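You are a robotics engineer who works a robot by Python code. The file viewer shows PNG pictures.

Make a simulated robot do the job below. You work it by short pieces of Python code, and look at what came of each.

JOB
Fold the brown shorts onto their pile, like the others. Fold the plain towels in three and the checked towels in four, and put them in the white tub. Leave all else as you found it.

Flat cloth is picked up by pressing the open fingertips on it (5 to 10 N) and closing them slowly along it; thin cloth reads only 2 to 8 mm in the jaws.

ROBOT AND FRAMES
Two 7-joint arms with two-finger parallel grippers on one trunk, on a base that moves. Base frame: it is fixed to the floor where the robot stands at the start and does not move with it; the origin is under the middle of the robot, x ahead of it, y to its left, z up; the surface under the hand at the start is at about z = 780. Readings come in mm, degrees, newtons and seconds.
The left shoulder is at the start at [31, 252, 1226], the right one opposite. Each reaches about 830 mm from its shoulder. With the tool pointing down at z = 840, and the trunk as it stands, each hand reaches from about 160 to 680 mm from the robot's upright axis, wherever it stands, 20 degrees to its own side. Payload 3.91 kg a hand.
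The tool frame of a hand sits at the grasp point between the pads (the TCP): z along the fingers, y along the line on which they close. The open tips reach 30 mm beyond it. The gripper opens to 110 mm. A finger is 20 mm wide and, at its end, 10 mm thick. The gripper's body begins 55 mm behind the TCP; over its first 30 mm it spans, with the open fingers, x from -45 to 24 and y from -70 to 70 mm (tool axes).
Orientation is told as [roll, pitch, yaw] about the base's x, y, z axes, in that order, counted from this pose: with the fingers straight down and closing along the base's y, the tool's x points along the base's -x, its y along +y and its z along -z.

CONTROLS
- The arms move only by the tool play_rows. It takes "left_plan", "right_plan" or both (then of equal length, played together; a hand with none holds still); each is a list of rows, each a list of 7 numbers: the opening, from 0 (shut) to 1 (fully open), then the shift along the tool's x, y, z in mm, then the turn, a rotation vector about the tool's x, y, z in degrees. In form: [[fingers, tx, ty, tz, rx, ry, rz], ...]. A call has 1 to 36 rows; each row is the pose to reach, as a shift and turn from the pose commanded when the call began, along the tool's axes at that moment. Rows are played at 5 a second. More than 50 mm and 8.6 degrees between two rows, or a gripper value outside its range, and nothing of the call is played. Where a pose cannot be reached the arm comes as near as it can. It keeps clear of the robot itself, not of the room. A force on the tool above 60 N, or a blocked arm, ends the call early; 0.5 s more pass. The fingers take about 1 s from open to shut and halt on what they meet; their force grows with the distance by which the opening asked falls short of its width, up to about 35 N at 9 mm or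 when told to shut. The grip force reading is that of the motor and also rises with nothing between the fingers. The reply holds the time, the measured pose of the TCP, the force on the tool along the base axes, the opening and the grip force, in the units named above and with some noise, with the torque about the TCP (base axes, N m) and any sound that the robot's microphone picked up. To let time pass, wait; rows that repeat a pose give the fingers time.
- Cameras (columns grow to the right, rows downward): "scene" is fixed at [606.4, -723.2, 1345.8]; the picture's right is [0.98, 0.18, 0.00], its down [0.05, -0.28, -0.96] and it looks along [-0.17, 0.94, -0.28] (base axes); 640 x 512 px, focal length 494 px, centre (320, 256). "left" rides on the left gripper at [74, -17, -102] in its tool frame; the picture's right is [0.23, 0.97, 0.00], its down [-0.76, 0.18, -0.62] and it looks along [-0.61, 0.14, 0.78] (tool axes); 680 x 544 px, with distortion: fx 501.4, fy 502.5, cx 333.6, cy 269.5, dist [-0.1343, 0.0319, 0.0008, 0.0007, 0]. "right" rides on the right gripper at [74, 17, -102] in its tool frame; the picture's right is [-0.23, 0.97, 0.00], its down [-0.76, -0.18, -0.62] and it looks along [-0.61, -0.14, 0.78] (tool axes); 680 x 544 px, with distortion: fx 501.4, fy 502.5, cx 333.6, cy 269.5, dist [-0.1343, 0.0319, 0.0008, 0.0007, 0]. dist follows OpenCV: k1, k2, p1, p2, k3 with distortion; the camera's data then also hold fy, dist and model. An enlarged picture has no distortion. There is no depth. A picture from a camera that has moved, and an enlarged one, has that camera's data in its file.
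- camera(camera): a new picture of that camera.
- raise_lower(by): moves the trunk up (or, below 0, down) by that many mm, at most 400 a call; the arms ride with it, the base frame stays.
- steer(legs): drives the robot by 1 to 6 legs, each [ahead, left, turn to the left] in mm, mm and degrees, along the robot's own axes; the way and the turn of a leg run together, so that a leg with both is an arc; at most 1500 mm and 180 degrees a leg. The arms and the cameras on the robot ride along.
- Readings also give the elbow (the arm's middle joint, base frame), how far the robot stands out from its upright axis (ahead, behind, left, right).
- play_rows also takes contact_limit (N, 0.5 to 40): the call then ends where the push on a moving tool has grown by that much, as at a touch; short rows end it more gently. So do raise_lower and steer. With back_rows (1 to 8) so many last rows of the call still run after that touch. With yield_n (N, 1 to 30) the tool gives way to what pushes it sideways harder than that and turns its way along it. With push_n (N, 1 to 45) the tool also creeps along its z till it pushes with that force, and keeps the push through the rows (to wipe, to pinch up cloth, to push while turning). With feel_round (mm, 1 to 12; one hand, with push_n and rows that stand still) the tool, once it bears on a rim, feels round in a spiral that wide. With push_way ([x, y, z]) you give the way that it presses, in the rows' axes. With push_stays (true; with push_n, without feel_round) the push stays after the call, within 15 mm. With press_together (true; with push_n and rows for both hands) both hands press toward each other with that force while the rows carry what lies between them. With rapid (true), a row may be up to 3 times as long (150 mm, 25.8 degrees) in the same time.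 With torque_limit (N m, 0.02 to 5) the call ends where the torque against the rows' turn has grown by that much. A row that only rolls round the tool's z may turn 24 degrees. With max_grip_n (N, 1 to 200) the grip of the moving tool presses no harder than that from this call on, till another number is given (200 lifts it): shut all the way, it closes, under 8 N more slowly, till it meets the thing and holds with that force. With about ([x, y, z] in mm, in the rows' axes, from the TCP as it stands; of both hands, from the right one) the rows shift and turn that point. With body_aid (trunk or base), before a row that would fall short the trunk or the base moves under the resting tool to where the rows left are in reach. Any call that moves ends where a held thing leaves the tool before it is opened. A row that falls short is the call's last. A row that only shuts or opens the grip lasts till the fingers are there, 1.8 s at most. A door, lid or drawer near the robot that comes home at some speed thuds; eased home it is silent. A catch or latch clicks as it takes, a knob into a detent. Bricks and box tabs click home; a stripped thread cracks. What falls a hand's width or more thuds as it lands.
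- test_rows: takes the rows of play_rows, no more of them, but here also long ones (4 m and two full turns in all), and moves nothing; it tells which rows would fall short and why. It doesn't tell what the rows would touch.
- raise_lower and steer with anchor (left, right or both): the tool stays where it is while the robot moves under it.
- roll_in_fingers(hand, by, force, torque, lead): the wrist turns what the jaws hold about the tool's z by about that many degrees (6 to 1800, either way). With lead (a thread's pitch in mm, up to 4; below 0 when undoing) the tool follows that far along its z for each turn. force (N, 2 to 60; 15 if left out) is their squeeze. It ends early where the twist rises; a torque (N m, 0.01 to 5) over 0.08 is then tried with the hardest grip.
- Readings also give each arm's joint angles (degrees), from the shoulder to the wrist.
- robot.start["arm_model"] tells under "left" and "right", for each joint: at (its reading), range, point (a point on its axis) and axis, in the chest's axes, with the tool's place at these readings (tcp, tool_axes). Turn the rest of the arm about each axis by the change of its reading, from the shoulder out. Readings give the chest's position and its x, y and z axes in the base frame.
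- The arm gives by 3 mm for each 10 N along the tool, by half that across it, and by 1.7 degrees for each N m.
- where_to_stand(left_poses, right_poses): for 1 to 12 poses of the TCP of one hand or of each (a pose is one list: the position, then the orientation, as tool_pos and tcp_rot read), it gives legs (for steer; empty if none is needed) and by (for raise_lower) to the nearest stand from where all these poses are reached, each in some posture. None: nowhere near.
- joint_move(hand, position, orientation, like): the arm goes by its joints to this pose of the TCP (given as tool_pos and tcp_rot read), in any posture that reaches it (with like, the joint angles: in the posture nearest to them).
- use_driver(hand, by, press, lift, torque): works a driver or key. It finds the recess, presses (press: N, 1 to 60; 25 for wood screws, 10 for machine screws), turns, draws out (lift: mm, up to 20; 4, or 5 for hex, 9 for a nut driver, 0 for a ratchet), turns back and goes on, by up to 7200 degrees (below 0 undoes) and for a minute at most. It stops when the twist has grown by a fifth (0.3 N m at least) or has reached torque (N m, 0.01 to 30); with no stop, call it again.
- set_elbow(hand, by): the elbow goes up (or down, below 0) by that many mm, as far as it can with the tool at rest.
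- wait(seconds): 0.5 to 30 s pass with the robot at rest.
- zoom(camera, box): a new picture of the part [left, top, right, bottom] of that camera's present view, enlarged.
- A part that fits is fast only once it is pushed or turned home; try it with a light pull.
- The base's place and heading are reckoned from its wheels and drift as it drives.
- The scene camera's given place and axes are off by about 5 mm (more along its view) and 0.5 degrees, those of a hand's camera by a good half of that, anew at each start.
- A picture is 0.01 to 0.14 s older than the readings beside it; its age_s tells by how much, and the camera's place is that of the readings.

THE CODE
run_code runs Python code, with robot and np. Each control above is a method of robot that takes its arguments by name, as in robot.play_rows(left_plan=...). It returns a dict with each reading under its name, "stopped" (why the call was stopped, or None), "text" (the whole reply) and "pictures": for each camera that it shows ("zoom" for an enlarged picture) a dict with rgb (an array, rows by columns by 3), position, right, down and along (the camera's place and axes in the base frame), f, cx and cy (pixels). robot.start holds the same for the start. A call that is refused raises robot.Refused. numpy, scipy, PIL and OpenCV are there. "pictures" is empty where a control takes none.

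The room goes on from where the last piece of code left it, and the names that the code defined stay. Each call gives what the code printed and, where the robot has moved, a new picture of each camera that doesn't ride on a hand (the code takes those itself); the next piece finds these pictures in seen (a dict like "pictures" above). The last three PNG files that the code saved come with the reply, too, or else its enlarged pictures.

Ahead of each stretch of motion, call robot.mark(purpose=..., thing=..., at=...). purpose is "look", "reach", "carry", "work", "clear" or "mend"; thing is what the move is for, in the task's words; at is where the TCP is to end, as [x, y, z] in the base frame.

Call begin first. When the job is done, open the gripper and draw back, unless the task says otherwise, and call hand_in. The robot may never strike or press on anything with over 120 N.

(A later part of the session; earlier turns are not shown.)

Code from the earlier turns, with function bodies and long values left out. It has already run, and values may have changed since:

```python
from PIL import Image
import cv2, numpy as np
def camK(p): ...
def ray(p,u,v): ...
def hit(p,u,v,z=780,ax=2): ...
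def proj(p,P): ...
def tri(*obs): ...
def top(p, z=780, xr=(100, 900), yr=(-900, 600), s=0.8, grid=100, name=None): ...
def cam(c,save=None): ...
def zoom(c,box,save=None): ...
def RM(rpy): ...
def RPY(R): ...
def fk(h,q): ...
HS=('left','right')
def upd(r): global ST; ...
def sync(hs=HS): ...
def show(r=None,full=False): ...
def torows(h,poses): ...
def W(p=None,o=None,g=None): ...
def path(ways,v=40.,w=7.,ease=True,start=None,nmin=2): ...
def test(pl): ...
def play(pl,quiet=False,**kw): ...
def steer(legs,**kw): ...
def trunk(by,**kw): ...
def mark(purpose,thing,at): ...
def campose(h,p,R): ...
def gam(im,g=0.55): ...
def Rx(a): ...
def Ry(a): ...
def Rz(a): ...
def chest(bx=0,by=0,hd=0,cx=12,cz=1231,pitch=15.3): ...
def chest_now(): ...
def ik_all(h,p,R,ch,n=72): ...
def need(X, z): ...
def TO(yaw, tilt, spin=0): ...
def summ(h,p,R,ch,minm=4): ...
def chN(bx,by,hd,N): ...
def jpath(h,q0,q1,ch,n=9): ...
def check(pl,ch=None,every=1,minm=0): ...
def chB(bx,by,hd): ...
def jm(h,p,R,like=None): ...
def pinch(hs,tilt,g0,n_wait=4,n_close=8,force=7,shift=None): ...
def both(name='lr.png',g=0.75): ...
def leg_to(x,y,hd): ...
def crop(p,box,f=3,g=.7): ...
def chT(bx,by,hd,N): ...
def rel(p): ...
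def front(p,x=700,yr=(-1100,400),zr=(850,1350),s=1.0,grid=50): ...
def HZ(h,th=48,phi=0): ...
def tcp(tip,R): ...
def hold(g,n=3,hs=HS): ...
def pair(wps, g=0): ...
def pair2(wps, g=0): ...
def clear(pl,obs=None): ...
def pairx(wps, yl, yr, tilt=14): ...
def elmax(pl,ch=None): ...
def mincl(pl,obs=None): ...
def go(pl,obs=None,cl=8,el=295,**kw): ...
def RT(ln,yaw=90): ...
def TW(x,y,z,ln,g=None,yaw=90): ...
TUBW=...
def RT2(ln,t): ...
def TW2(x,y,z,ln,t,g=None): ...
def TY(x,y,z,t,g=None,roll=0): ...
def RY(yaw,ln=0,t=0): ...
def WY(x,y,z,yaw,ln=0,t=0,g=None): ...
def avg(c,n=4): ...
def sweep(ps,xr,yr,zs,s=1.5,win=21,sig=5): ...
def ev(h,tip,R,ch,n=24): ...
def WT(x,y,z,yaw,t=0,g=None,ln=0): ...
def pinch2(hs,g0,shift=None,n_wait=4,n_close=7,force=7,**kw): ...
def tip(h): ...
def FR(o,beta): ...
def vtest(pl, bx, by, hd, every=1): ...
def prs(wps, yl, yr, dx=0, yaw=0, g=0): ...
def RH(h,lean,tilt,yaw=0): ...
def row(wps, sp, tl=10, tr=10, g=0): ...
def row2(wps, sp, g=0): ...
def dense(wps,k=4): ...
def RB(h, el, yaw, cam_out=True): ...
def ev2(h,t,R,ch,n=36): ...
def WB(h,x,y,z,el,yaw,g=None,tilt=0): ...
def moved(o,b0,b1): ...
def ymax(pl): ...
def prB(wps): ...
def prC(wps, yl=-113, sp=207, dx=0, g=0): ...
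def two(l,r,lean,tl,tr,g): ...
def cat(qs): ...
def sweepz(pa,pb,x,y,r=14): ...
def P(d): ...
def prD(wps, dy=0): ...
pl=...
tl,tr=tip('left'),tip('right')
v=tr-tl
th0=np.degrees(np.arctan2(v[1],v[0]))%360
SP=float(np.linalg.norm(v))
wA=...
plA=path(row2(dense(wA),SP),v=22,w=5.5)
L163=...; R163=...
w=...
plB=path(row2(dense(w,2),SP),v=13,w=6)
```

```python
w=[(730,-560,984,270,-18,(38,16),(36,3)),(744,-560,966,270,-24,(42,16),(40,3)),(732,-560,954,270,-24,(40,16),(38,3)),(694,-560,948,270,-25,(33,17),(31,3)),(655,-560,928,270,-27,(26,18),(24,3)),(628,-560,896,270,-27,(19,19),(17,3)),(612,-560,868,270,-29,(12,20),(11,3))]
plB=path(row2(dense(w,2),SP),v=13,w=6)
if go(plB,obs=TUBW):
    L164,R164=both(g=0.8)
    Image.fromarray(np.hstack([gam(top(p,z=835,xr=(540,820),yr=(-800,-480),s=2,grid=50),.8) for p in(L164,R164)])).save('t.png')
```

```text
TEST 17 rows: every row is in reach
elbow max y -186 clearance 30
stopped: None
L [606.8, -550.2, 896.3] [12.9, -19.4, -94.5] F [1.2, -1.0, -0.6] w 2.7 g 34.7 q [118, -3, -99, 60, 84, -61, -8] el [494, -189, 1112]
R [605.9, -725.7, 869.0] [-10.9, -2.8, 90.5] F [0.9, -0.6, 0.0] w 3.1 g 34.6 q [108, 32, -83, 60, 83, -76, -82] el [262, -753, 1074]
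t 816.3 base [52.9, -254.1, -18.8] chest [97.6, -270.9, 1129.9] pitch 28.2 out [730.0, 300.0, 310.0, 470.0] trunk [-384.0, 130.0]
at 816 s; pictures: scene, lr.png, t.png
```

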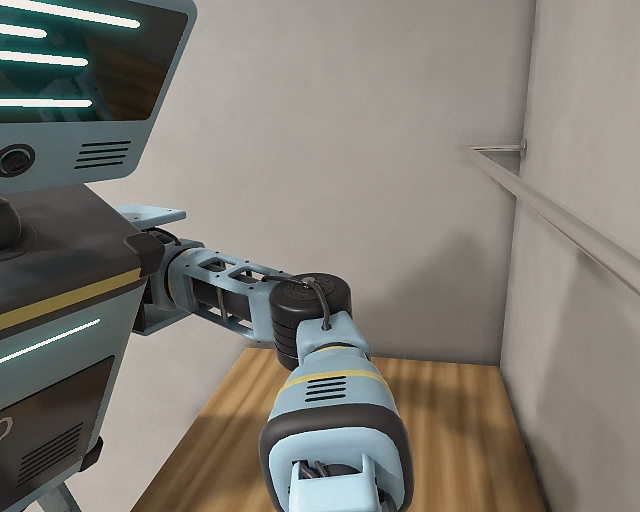

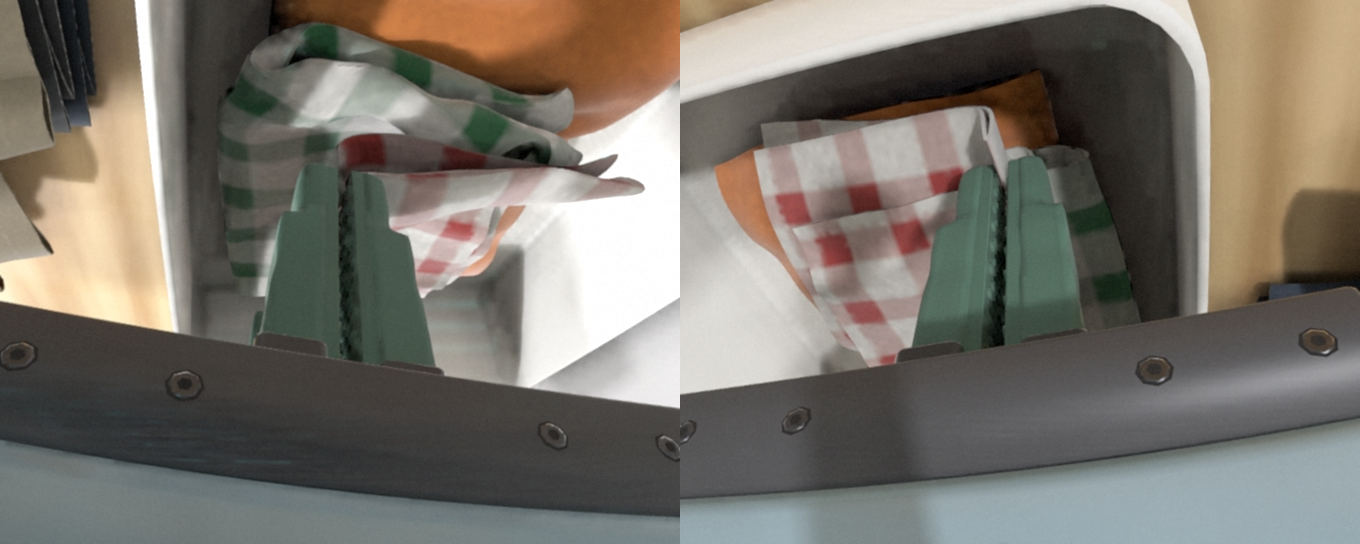

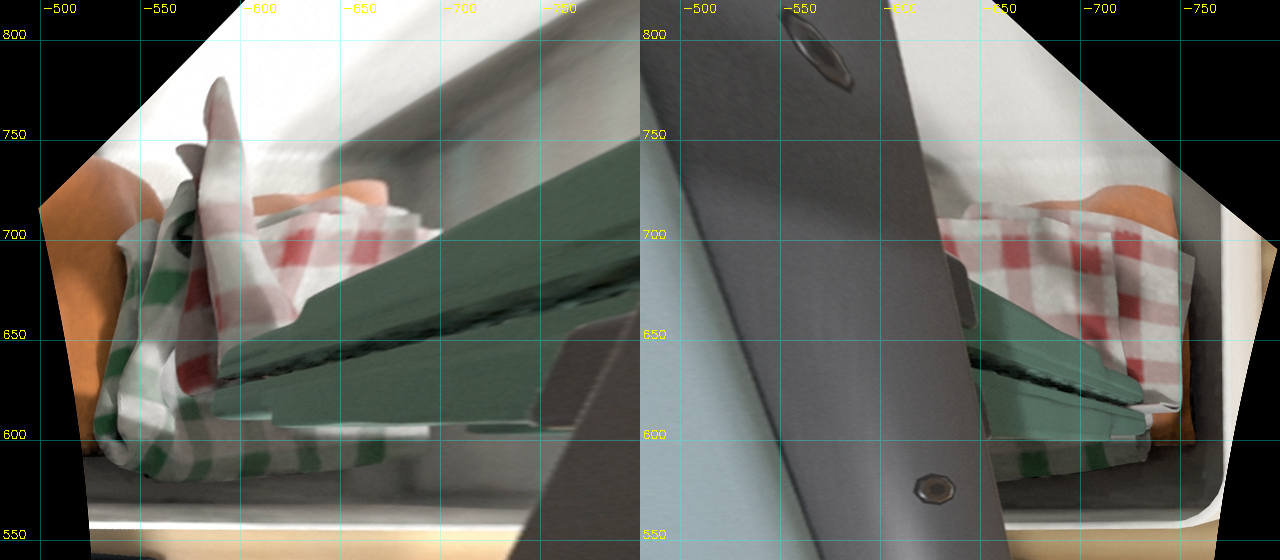

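```python
mark('clear','folded red towel',[650,-690,1000])
w=[(610,-560,855,270,-24,(12,20),(10,3),0),(606,-560,853,270,-23,(11,20),(9,3),0.12),(600,-560,854,270,-23,(10,20),(8,3),0.21),(599,-558,890,270,-22,(10,20),(8,3),0.24)]
pl=path(row2(w,SP),v=10,ease=False)
pl_b=path({'left':[WT(640,-480,975,-90,20,0.7,-12)],'right':[WT(655,-690,970,90,2,0.8,-12)]},v=28,start={h:pl[h][-1] for h in HS})
al={h:pl[h]+pl_b[h] for h in HS};clear(al,TUBW)
if go(al,obs=TUBW,cl=5):
    L165,R165=both(g=0.8)
    Image.fromarray(np.hstack([gam(top(p,z=836,xr=(540,820),yr=(-800,-480),s=2,grid=50),.8) for p in(L165,R165)])).save('t.png')
```

```text
left clearance {'near': (23, 6), 'far': (148, 1), 'l': (35, 1), 'r': (201, 4), 'pile': (69, 2), 'bodyz': (910, 1)}
right clearance {'near': (23, 1), 'far': (142, 0), 'l': (237, 0), 'r': (28, 1), 'pile': (66, 4), 'bodyz': (901, 1)}
TEST 15 rows: every row is in reach
elbow max y -106 clearance 23
stopped: None
L [634.2, -469.9, 1003.7] [12.6, -19.5, -94.5] F [1.3, -1.2, -0.5] w 77.2 g 0.0 q [127, 12, -94, 74, 91, -69, -10] el [519, -107, 1173]
R [648.1, -691.1, 999.8] [-12.0, -1.9, 90.5] F [0.7, -0.4, -0.1] w 88.1 g 0.1 q [121, 22, -82, 48, 86, -86, -83] el [303, -709, 1142]
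t 819.7 base [52.9, -254.1, -18.8] chest [97.1, -270.6, 1132.4] pitch 28.0 out [770.0, 300.0, 360.0, 410.0] trunk [-384.0, 130.0]
at 820 s; pictures: scene, lr.png, t.png
```

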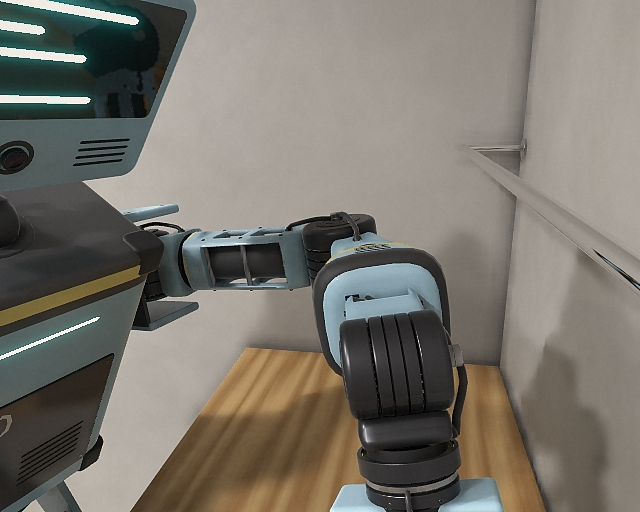

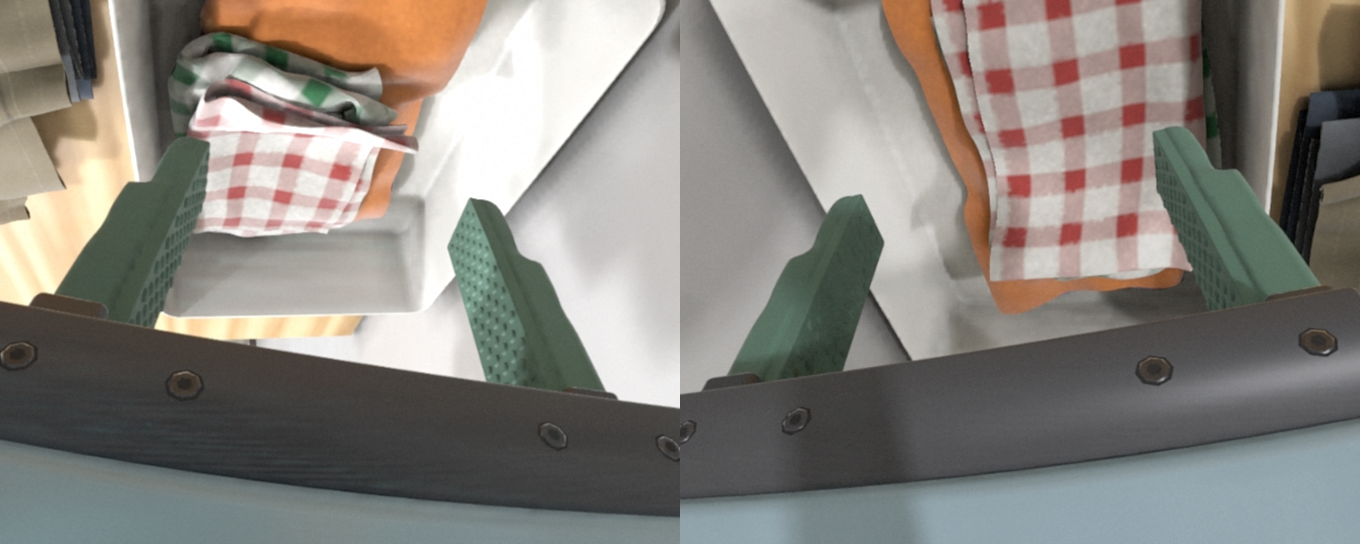

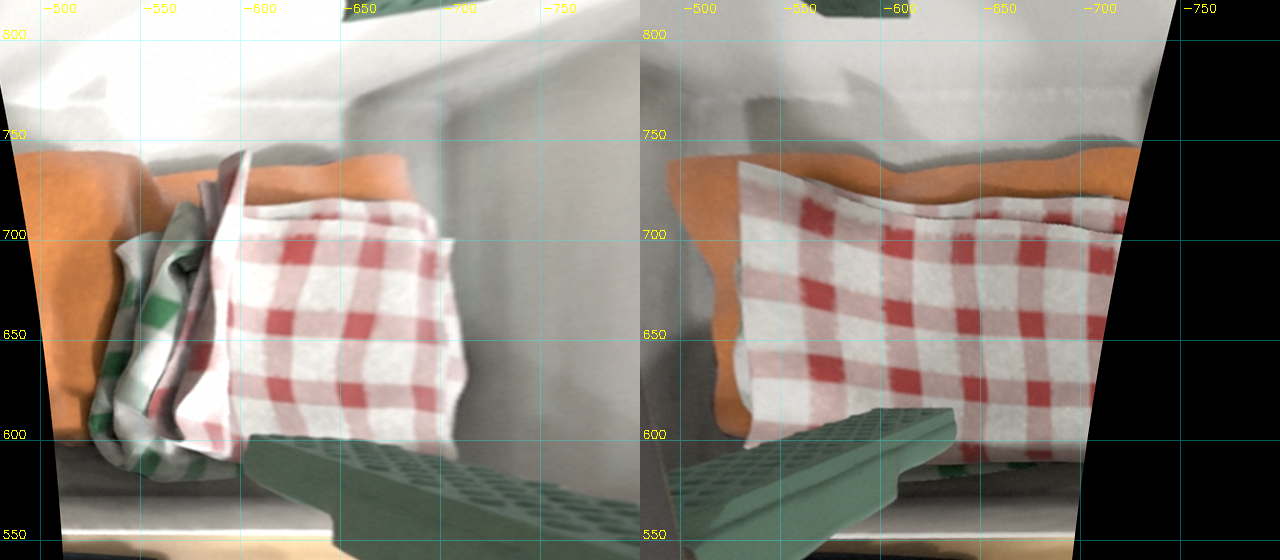

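```python
print('red far left corner',tri((L165,416,152),(R165,311,281)),'near left',tri((L165,192,122),(R165,512,270)))
Z1=zoom('left',[150,10,470,266]);Z2=zoom('right',[220,0,600,320]);Image.fromarray(np.hstack([gam(Z1['rgb'],1.0),gam(Z2['rgb'],.9)])).save('z1.png')
S=cam('scene');Image.fromarray(np.hstack([robot.start['pictures']['scene']['rgb'],S['rgb']])).save('s.png')
print(robot.start['pictures'].keys())
```

```text
red far left corner (array([ 720.5, -564.3,  874.7]), [0.6, 0.6]) near left (array([ 595.7, -559.8,  866.1]), [1.9, 1.9])
dict_keys(['scene', 'right', 'left'])
at 820 s; pictures: z1.png, s.png
```

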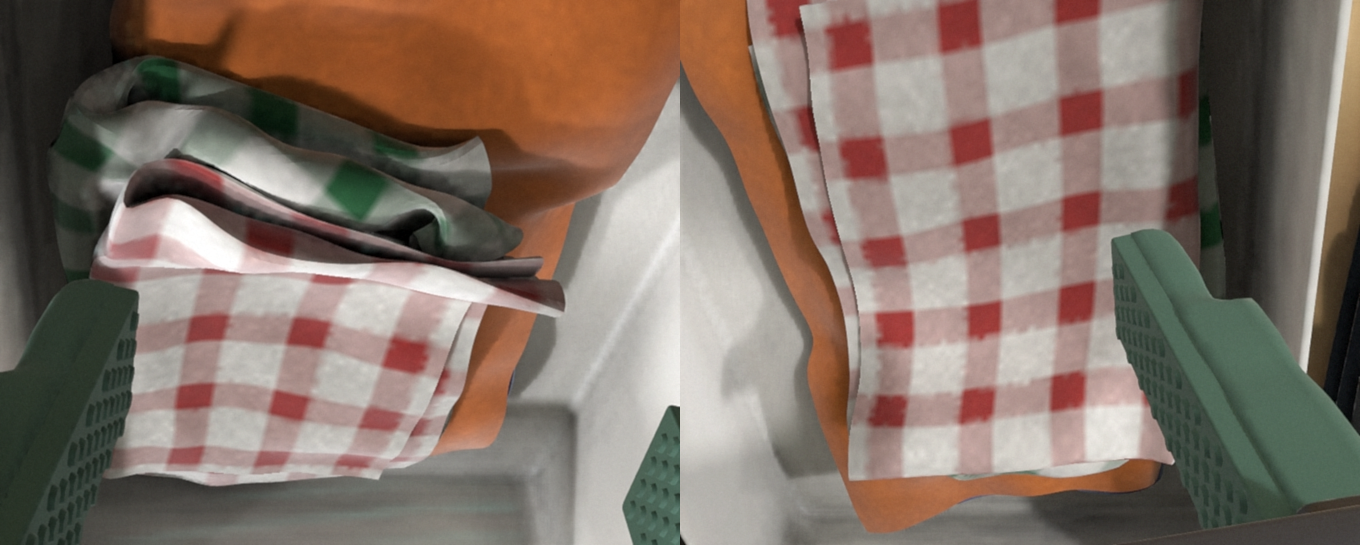

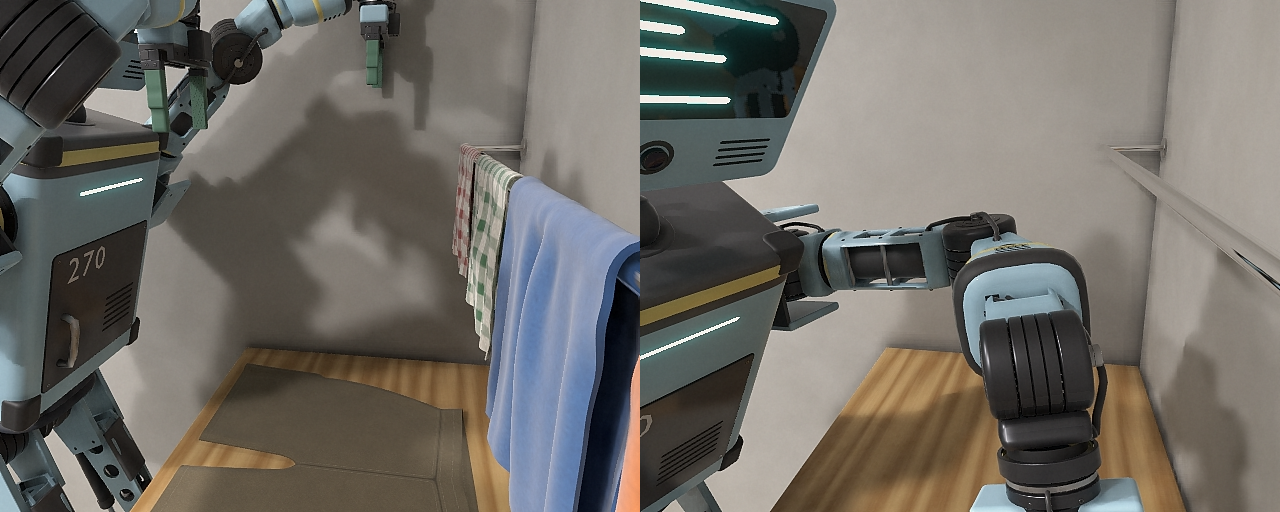

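```python
mark('clear','white tub',[520,-730,1100])
pl=path({'left':[WT(530,-370,1075,-90,20,1.0,-12)],'right':[WT(530,-725,1070,90,0,1.0,-12)]},v=30)
check(pl,every=2)
if go(pl,obs=TUBW):
    L166,R166=both(g=0.8)
    Image.fromarray(np.hstack([gam(top(p,z=830,xr=(220,830),yr=(-820,-380),s=1.5,grid=100),.8) for p in(L166,R166)])).save('t.png')
```

```text
left outermost elbow y / joint margin: -99/36 -67/41 -35/38 -4/33 14/30 14/30
right outermost elbow y / joint margin: -716/37 -745/35 -769/31 -787/27 -796/26 -796/26
TEST 9 rows: every row is in reach
elbow max y 14 clearance 92
stopped: None
L [524.2, -359.8, 1102.9] [13.0, -19.3, -94.3] F [1.1, -1.4, -0.8] w 108.1 g 0.1 q [142, 31, -90, 110, 98, -77, 8] el [505, 10, 1239]
R [523.4, -724.9, 1099.3] [-12.0, 0.2, 90.0] F [0.5, -0.9, -0.6] w 109.1 g 0.0 q [130, 44, -78, 82, 91, -99, -71] el [204, -796, 1176]
t 822.0 base [52.9, -254.1, -18.8] chest [98.0, -270.8, 1129.2] pitch 28.3 out [670.0, 300.0, 460.0, 530.0] trunk [-384.0, 130.0]
at 822 s; pictures: scene, lr.png, t.png
```

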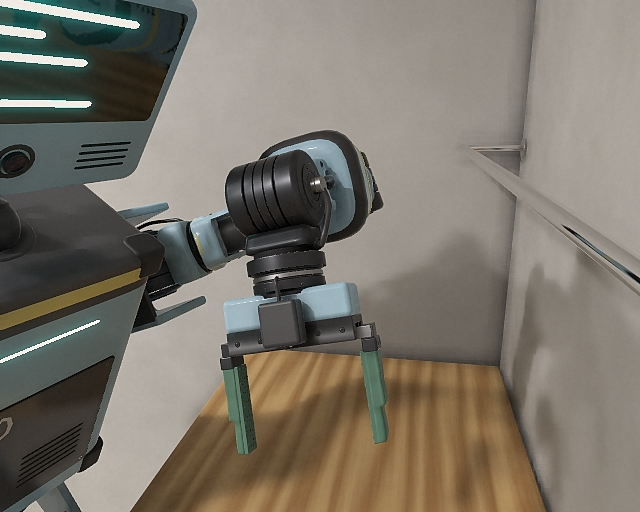

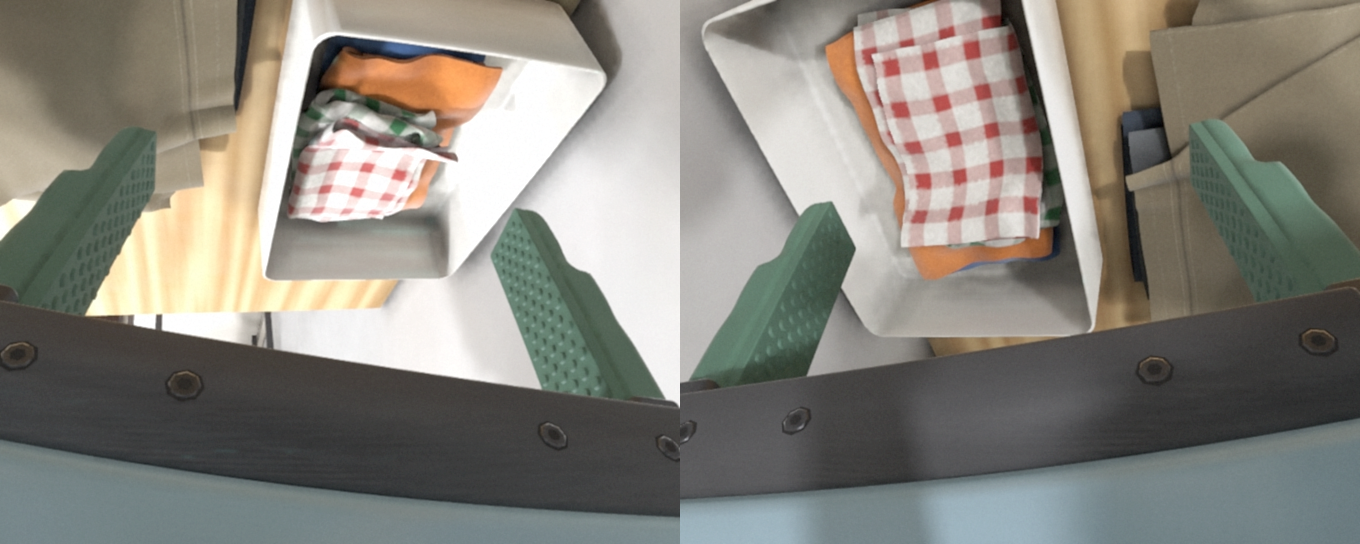

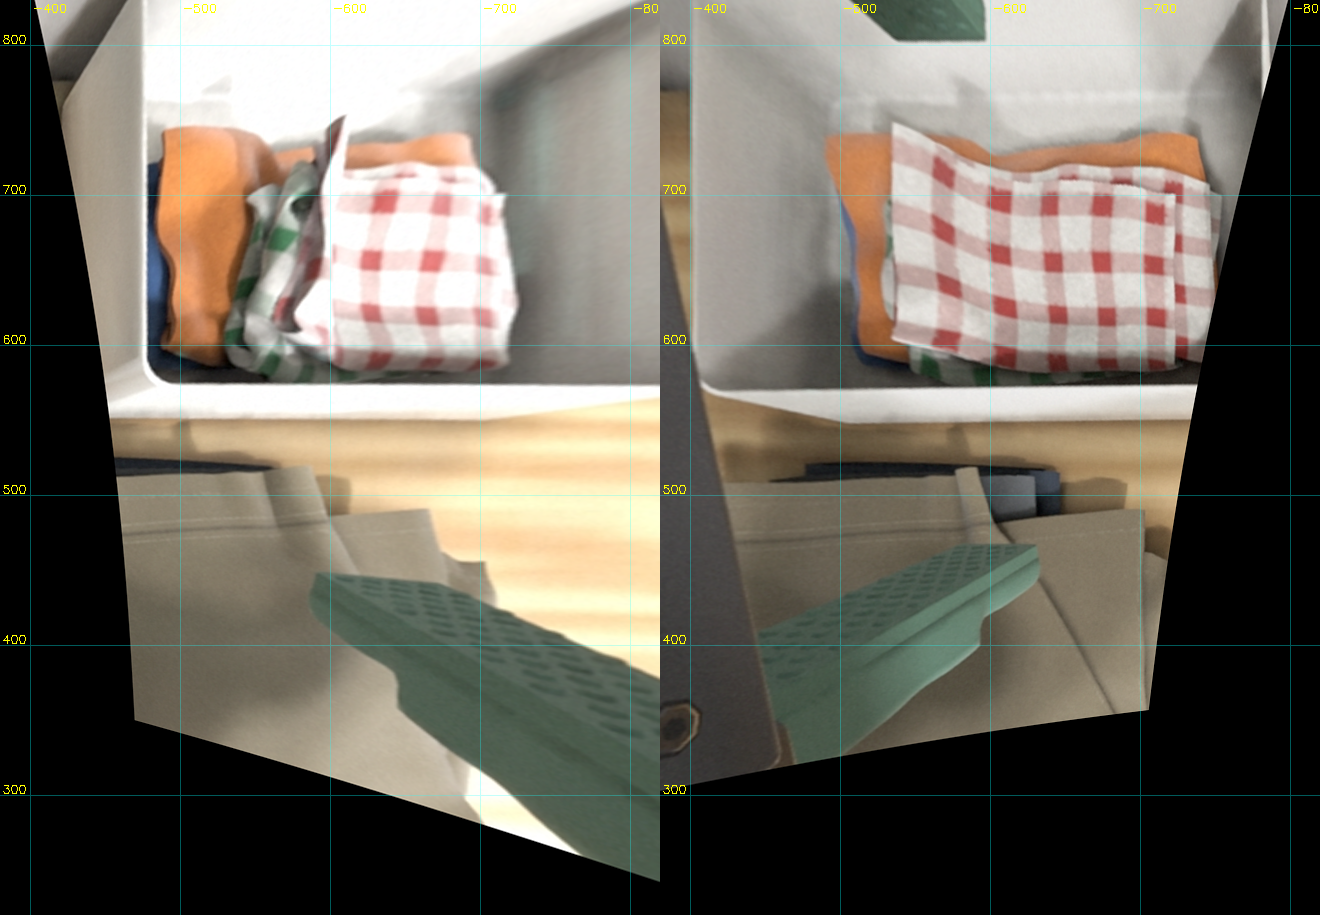

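Request:
hand_in()

```text
Handed in.
```

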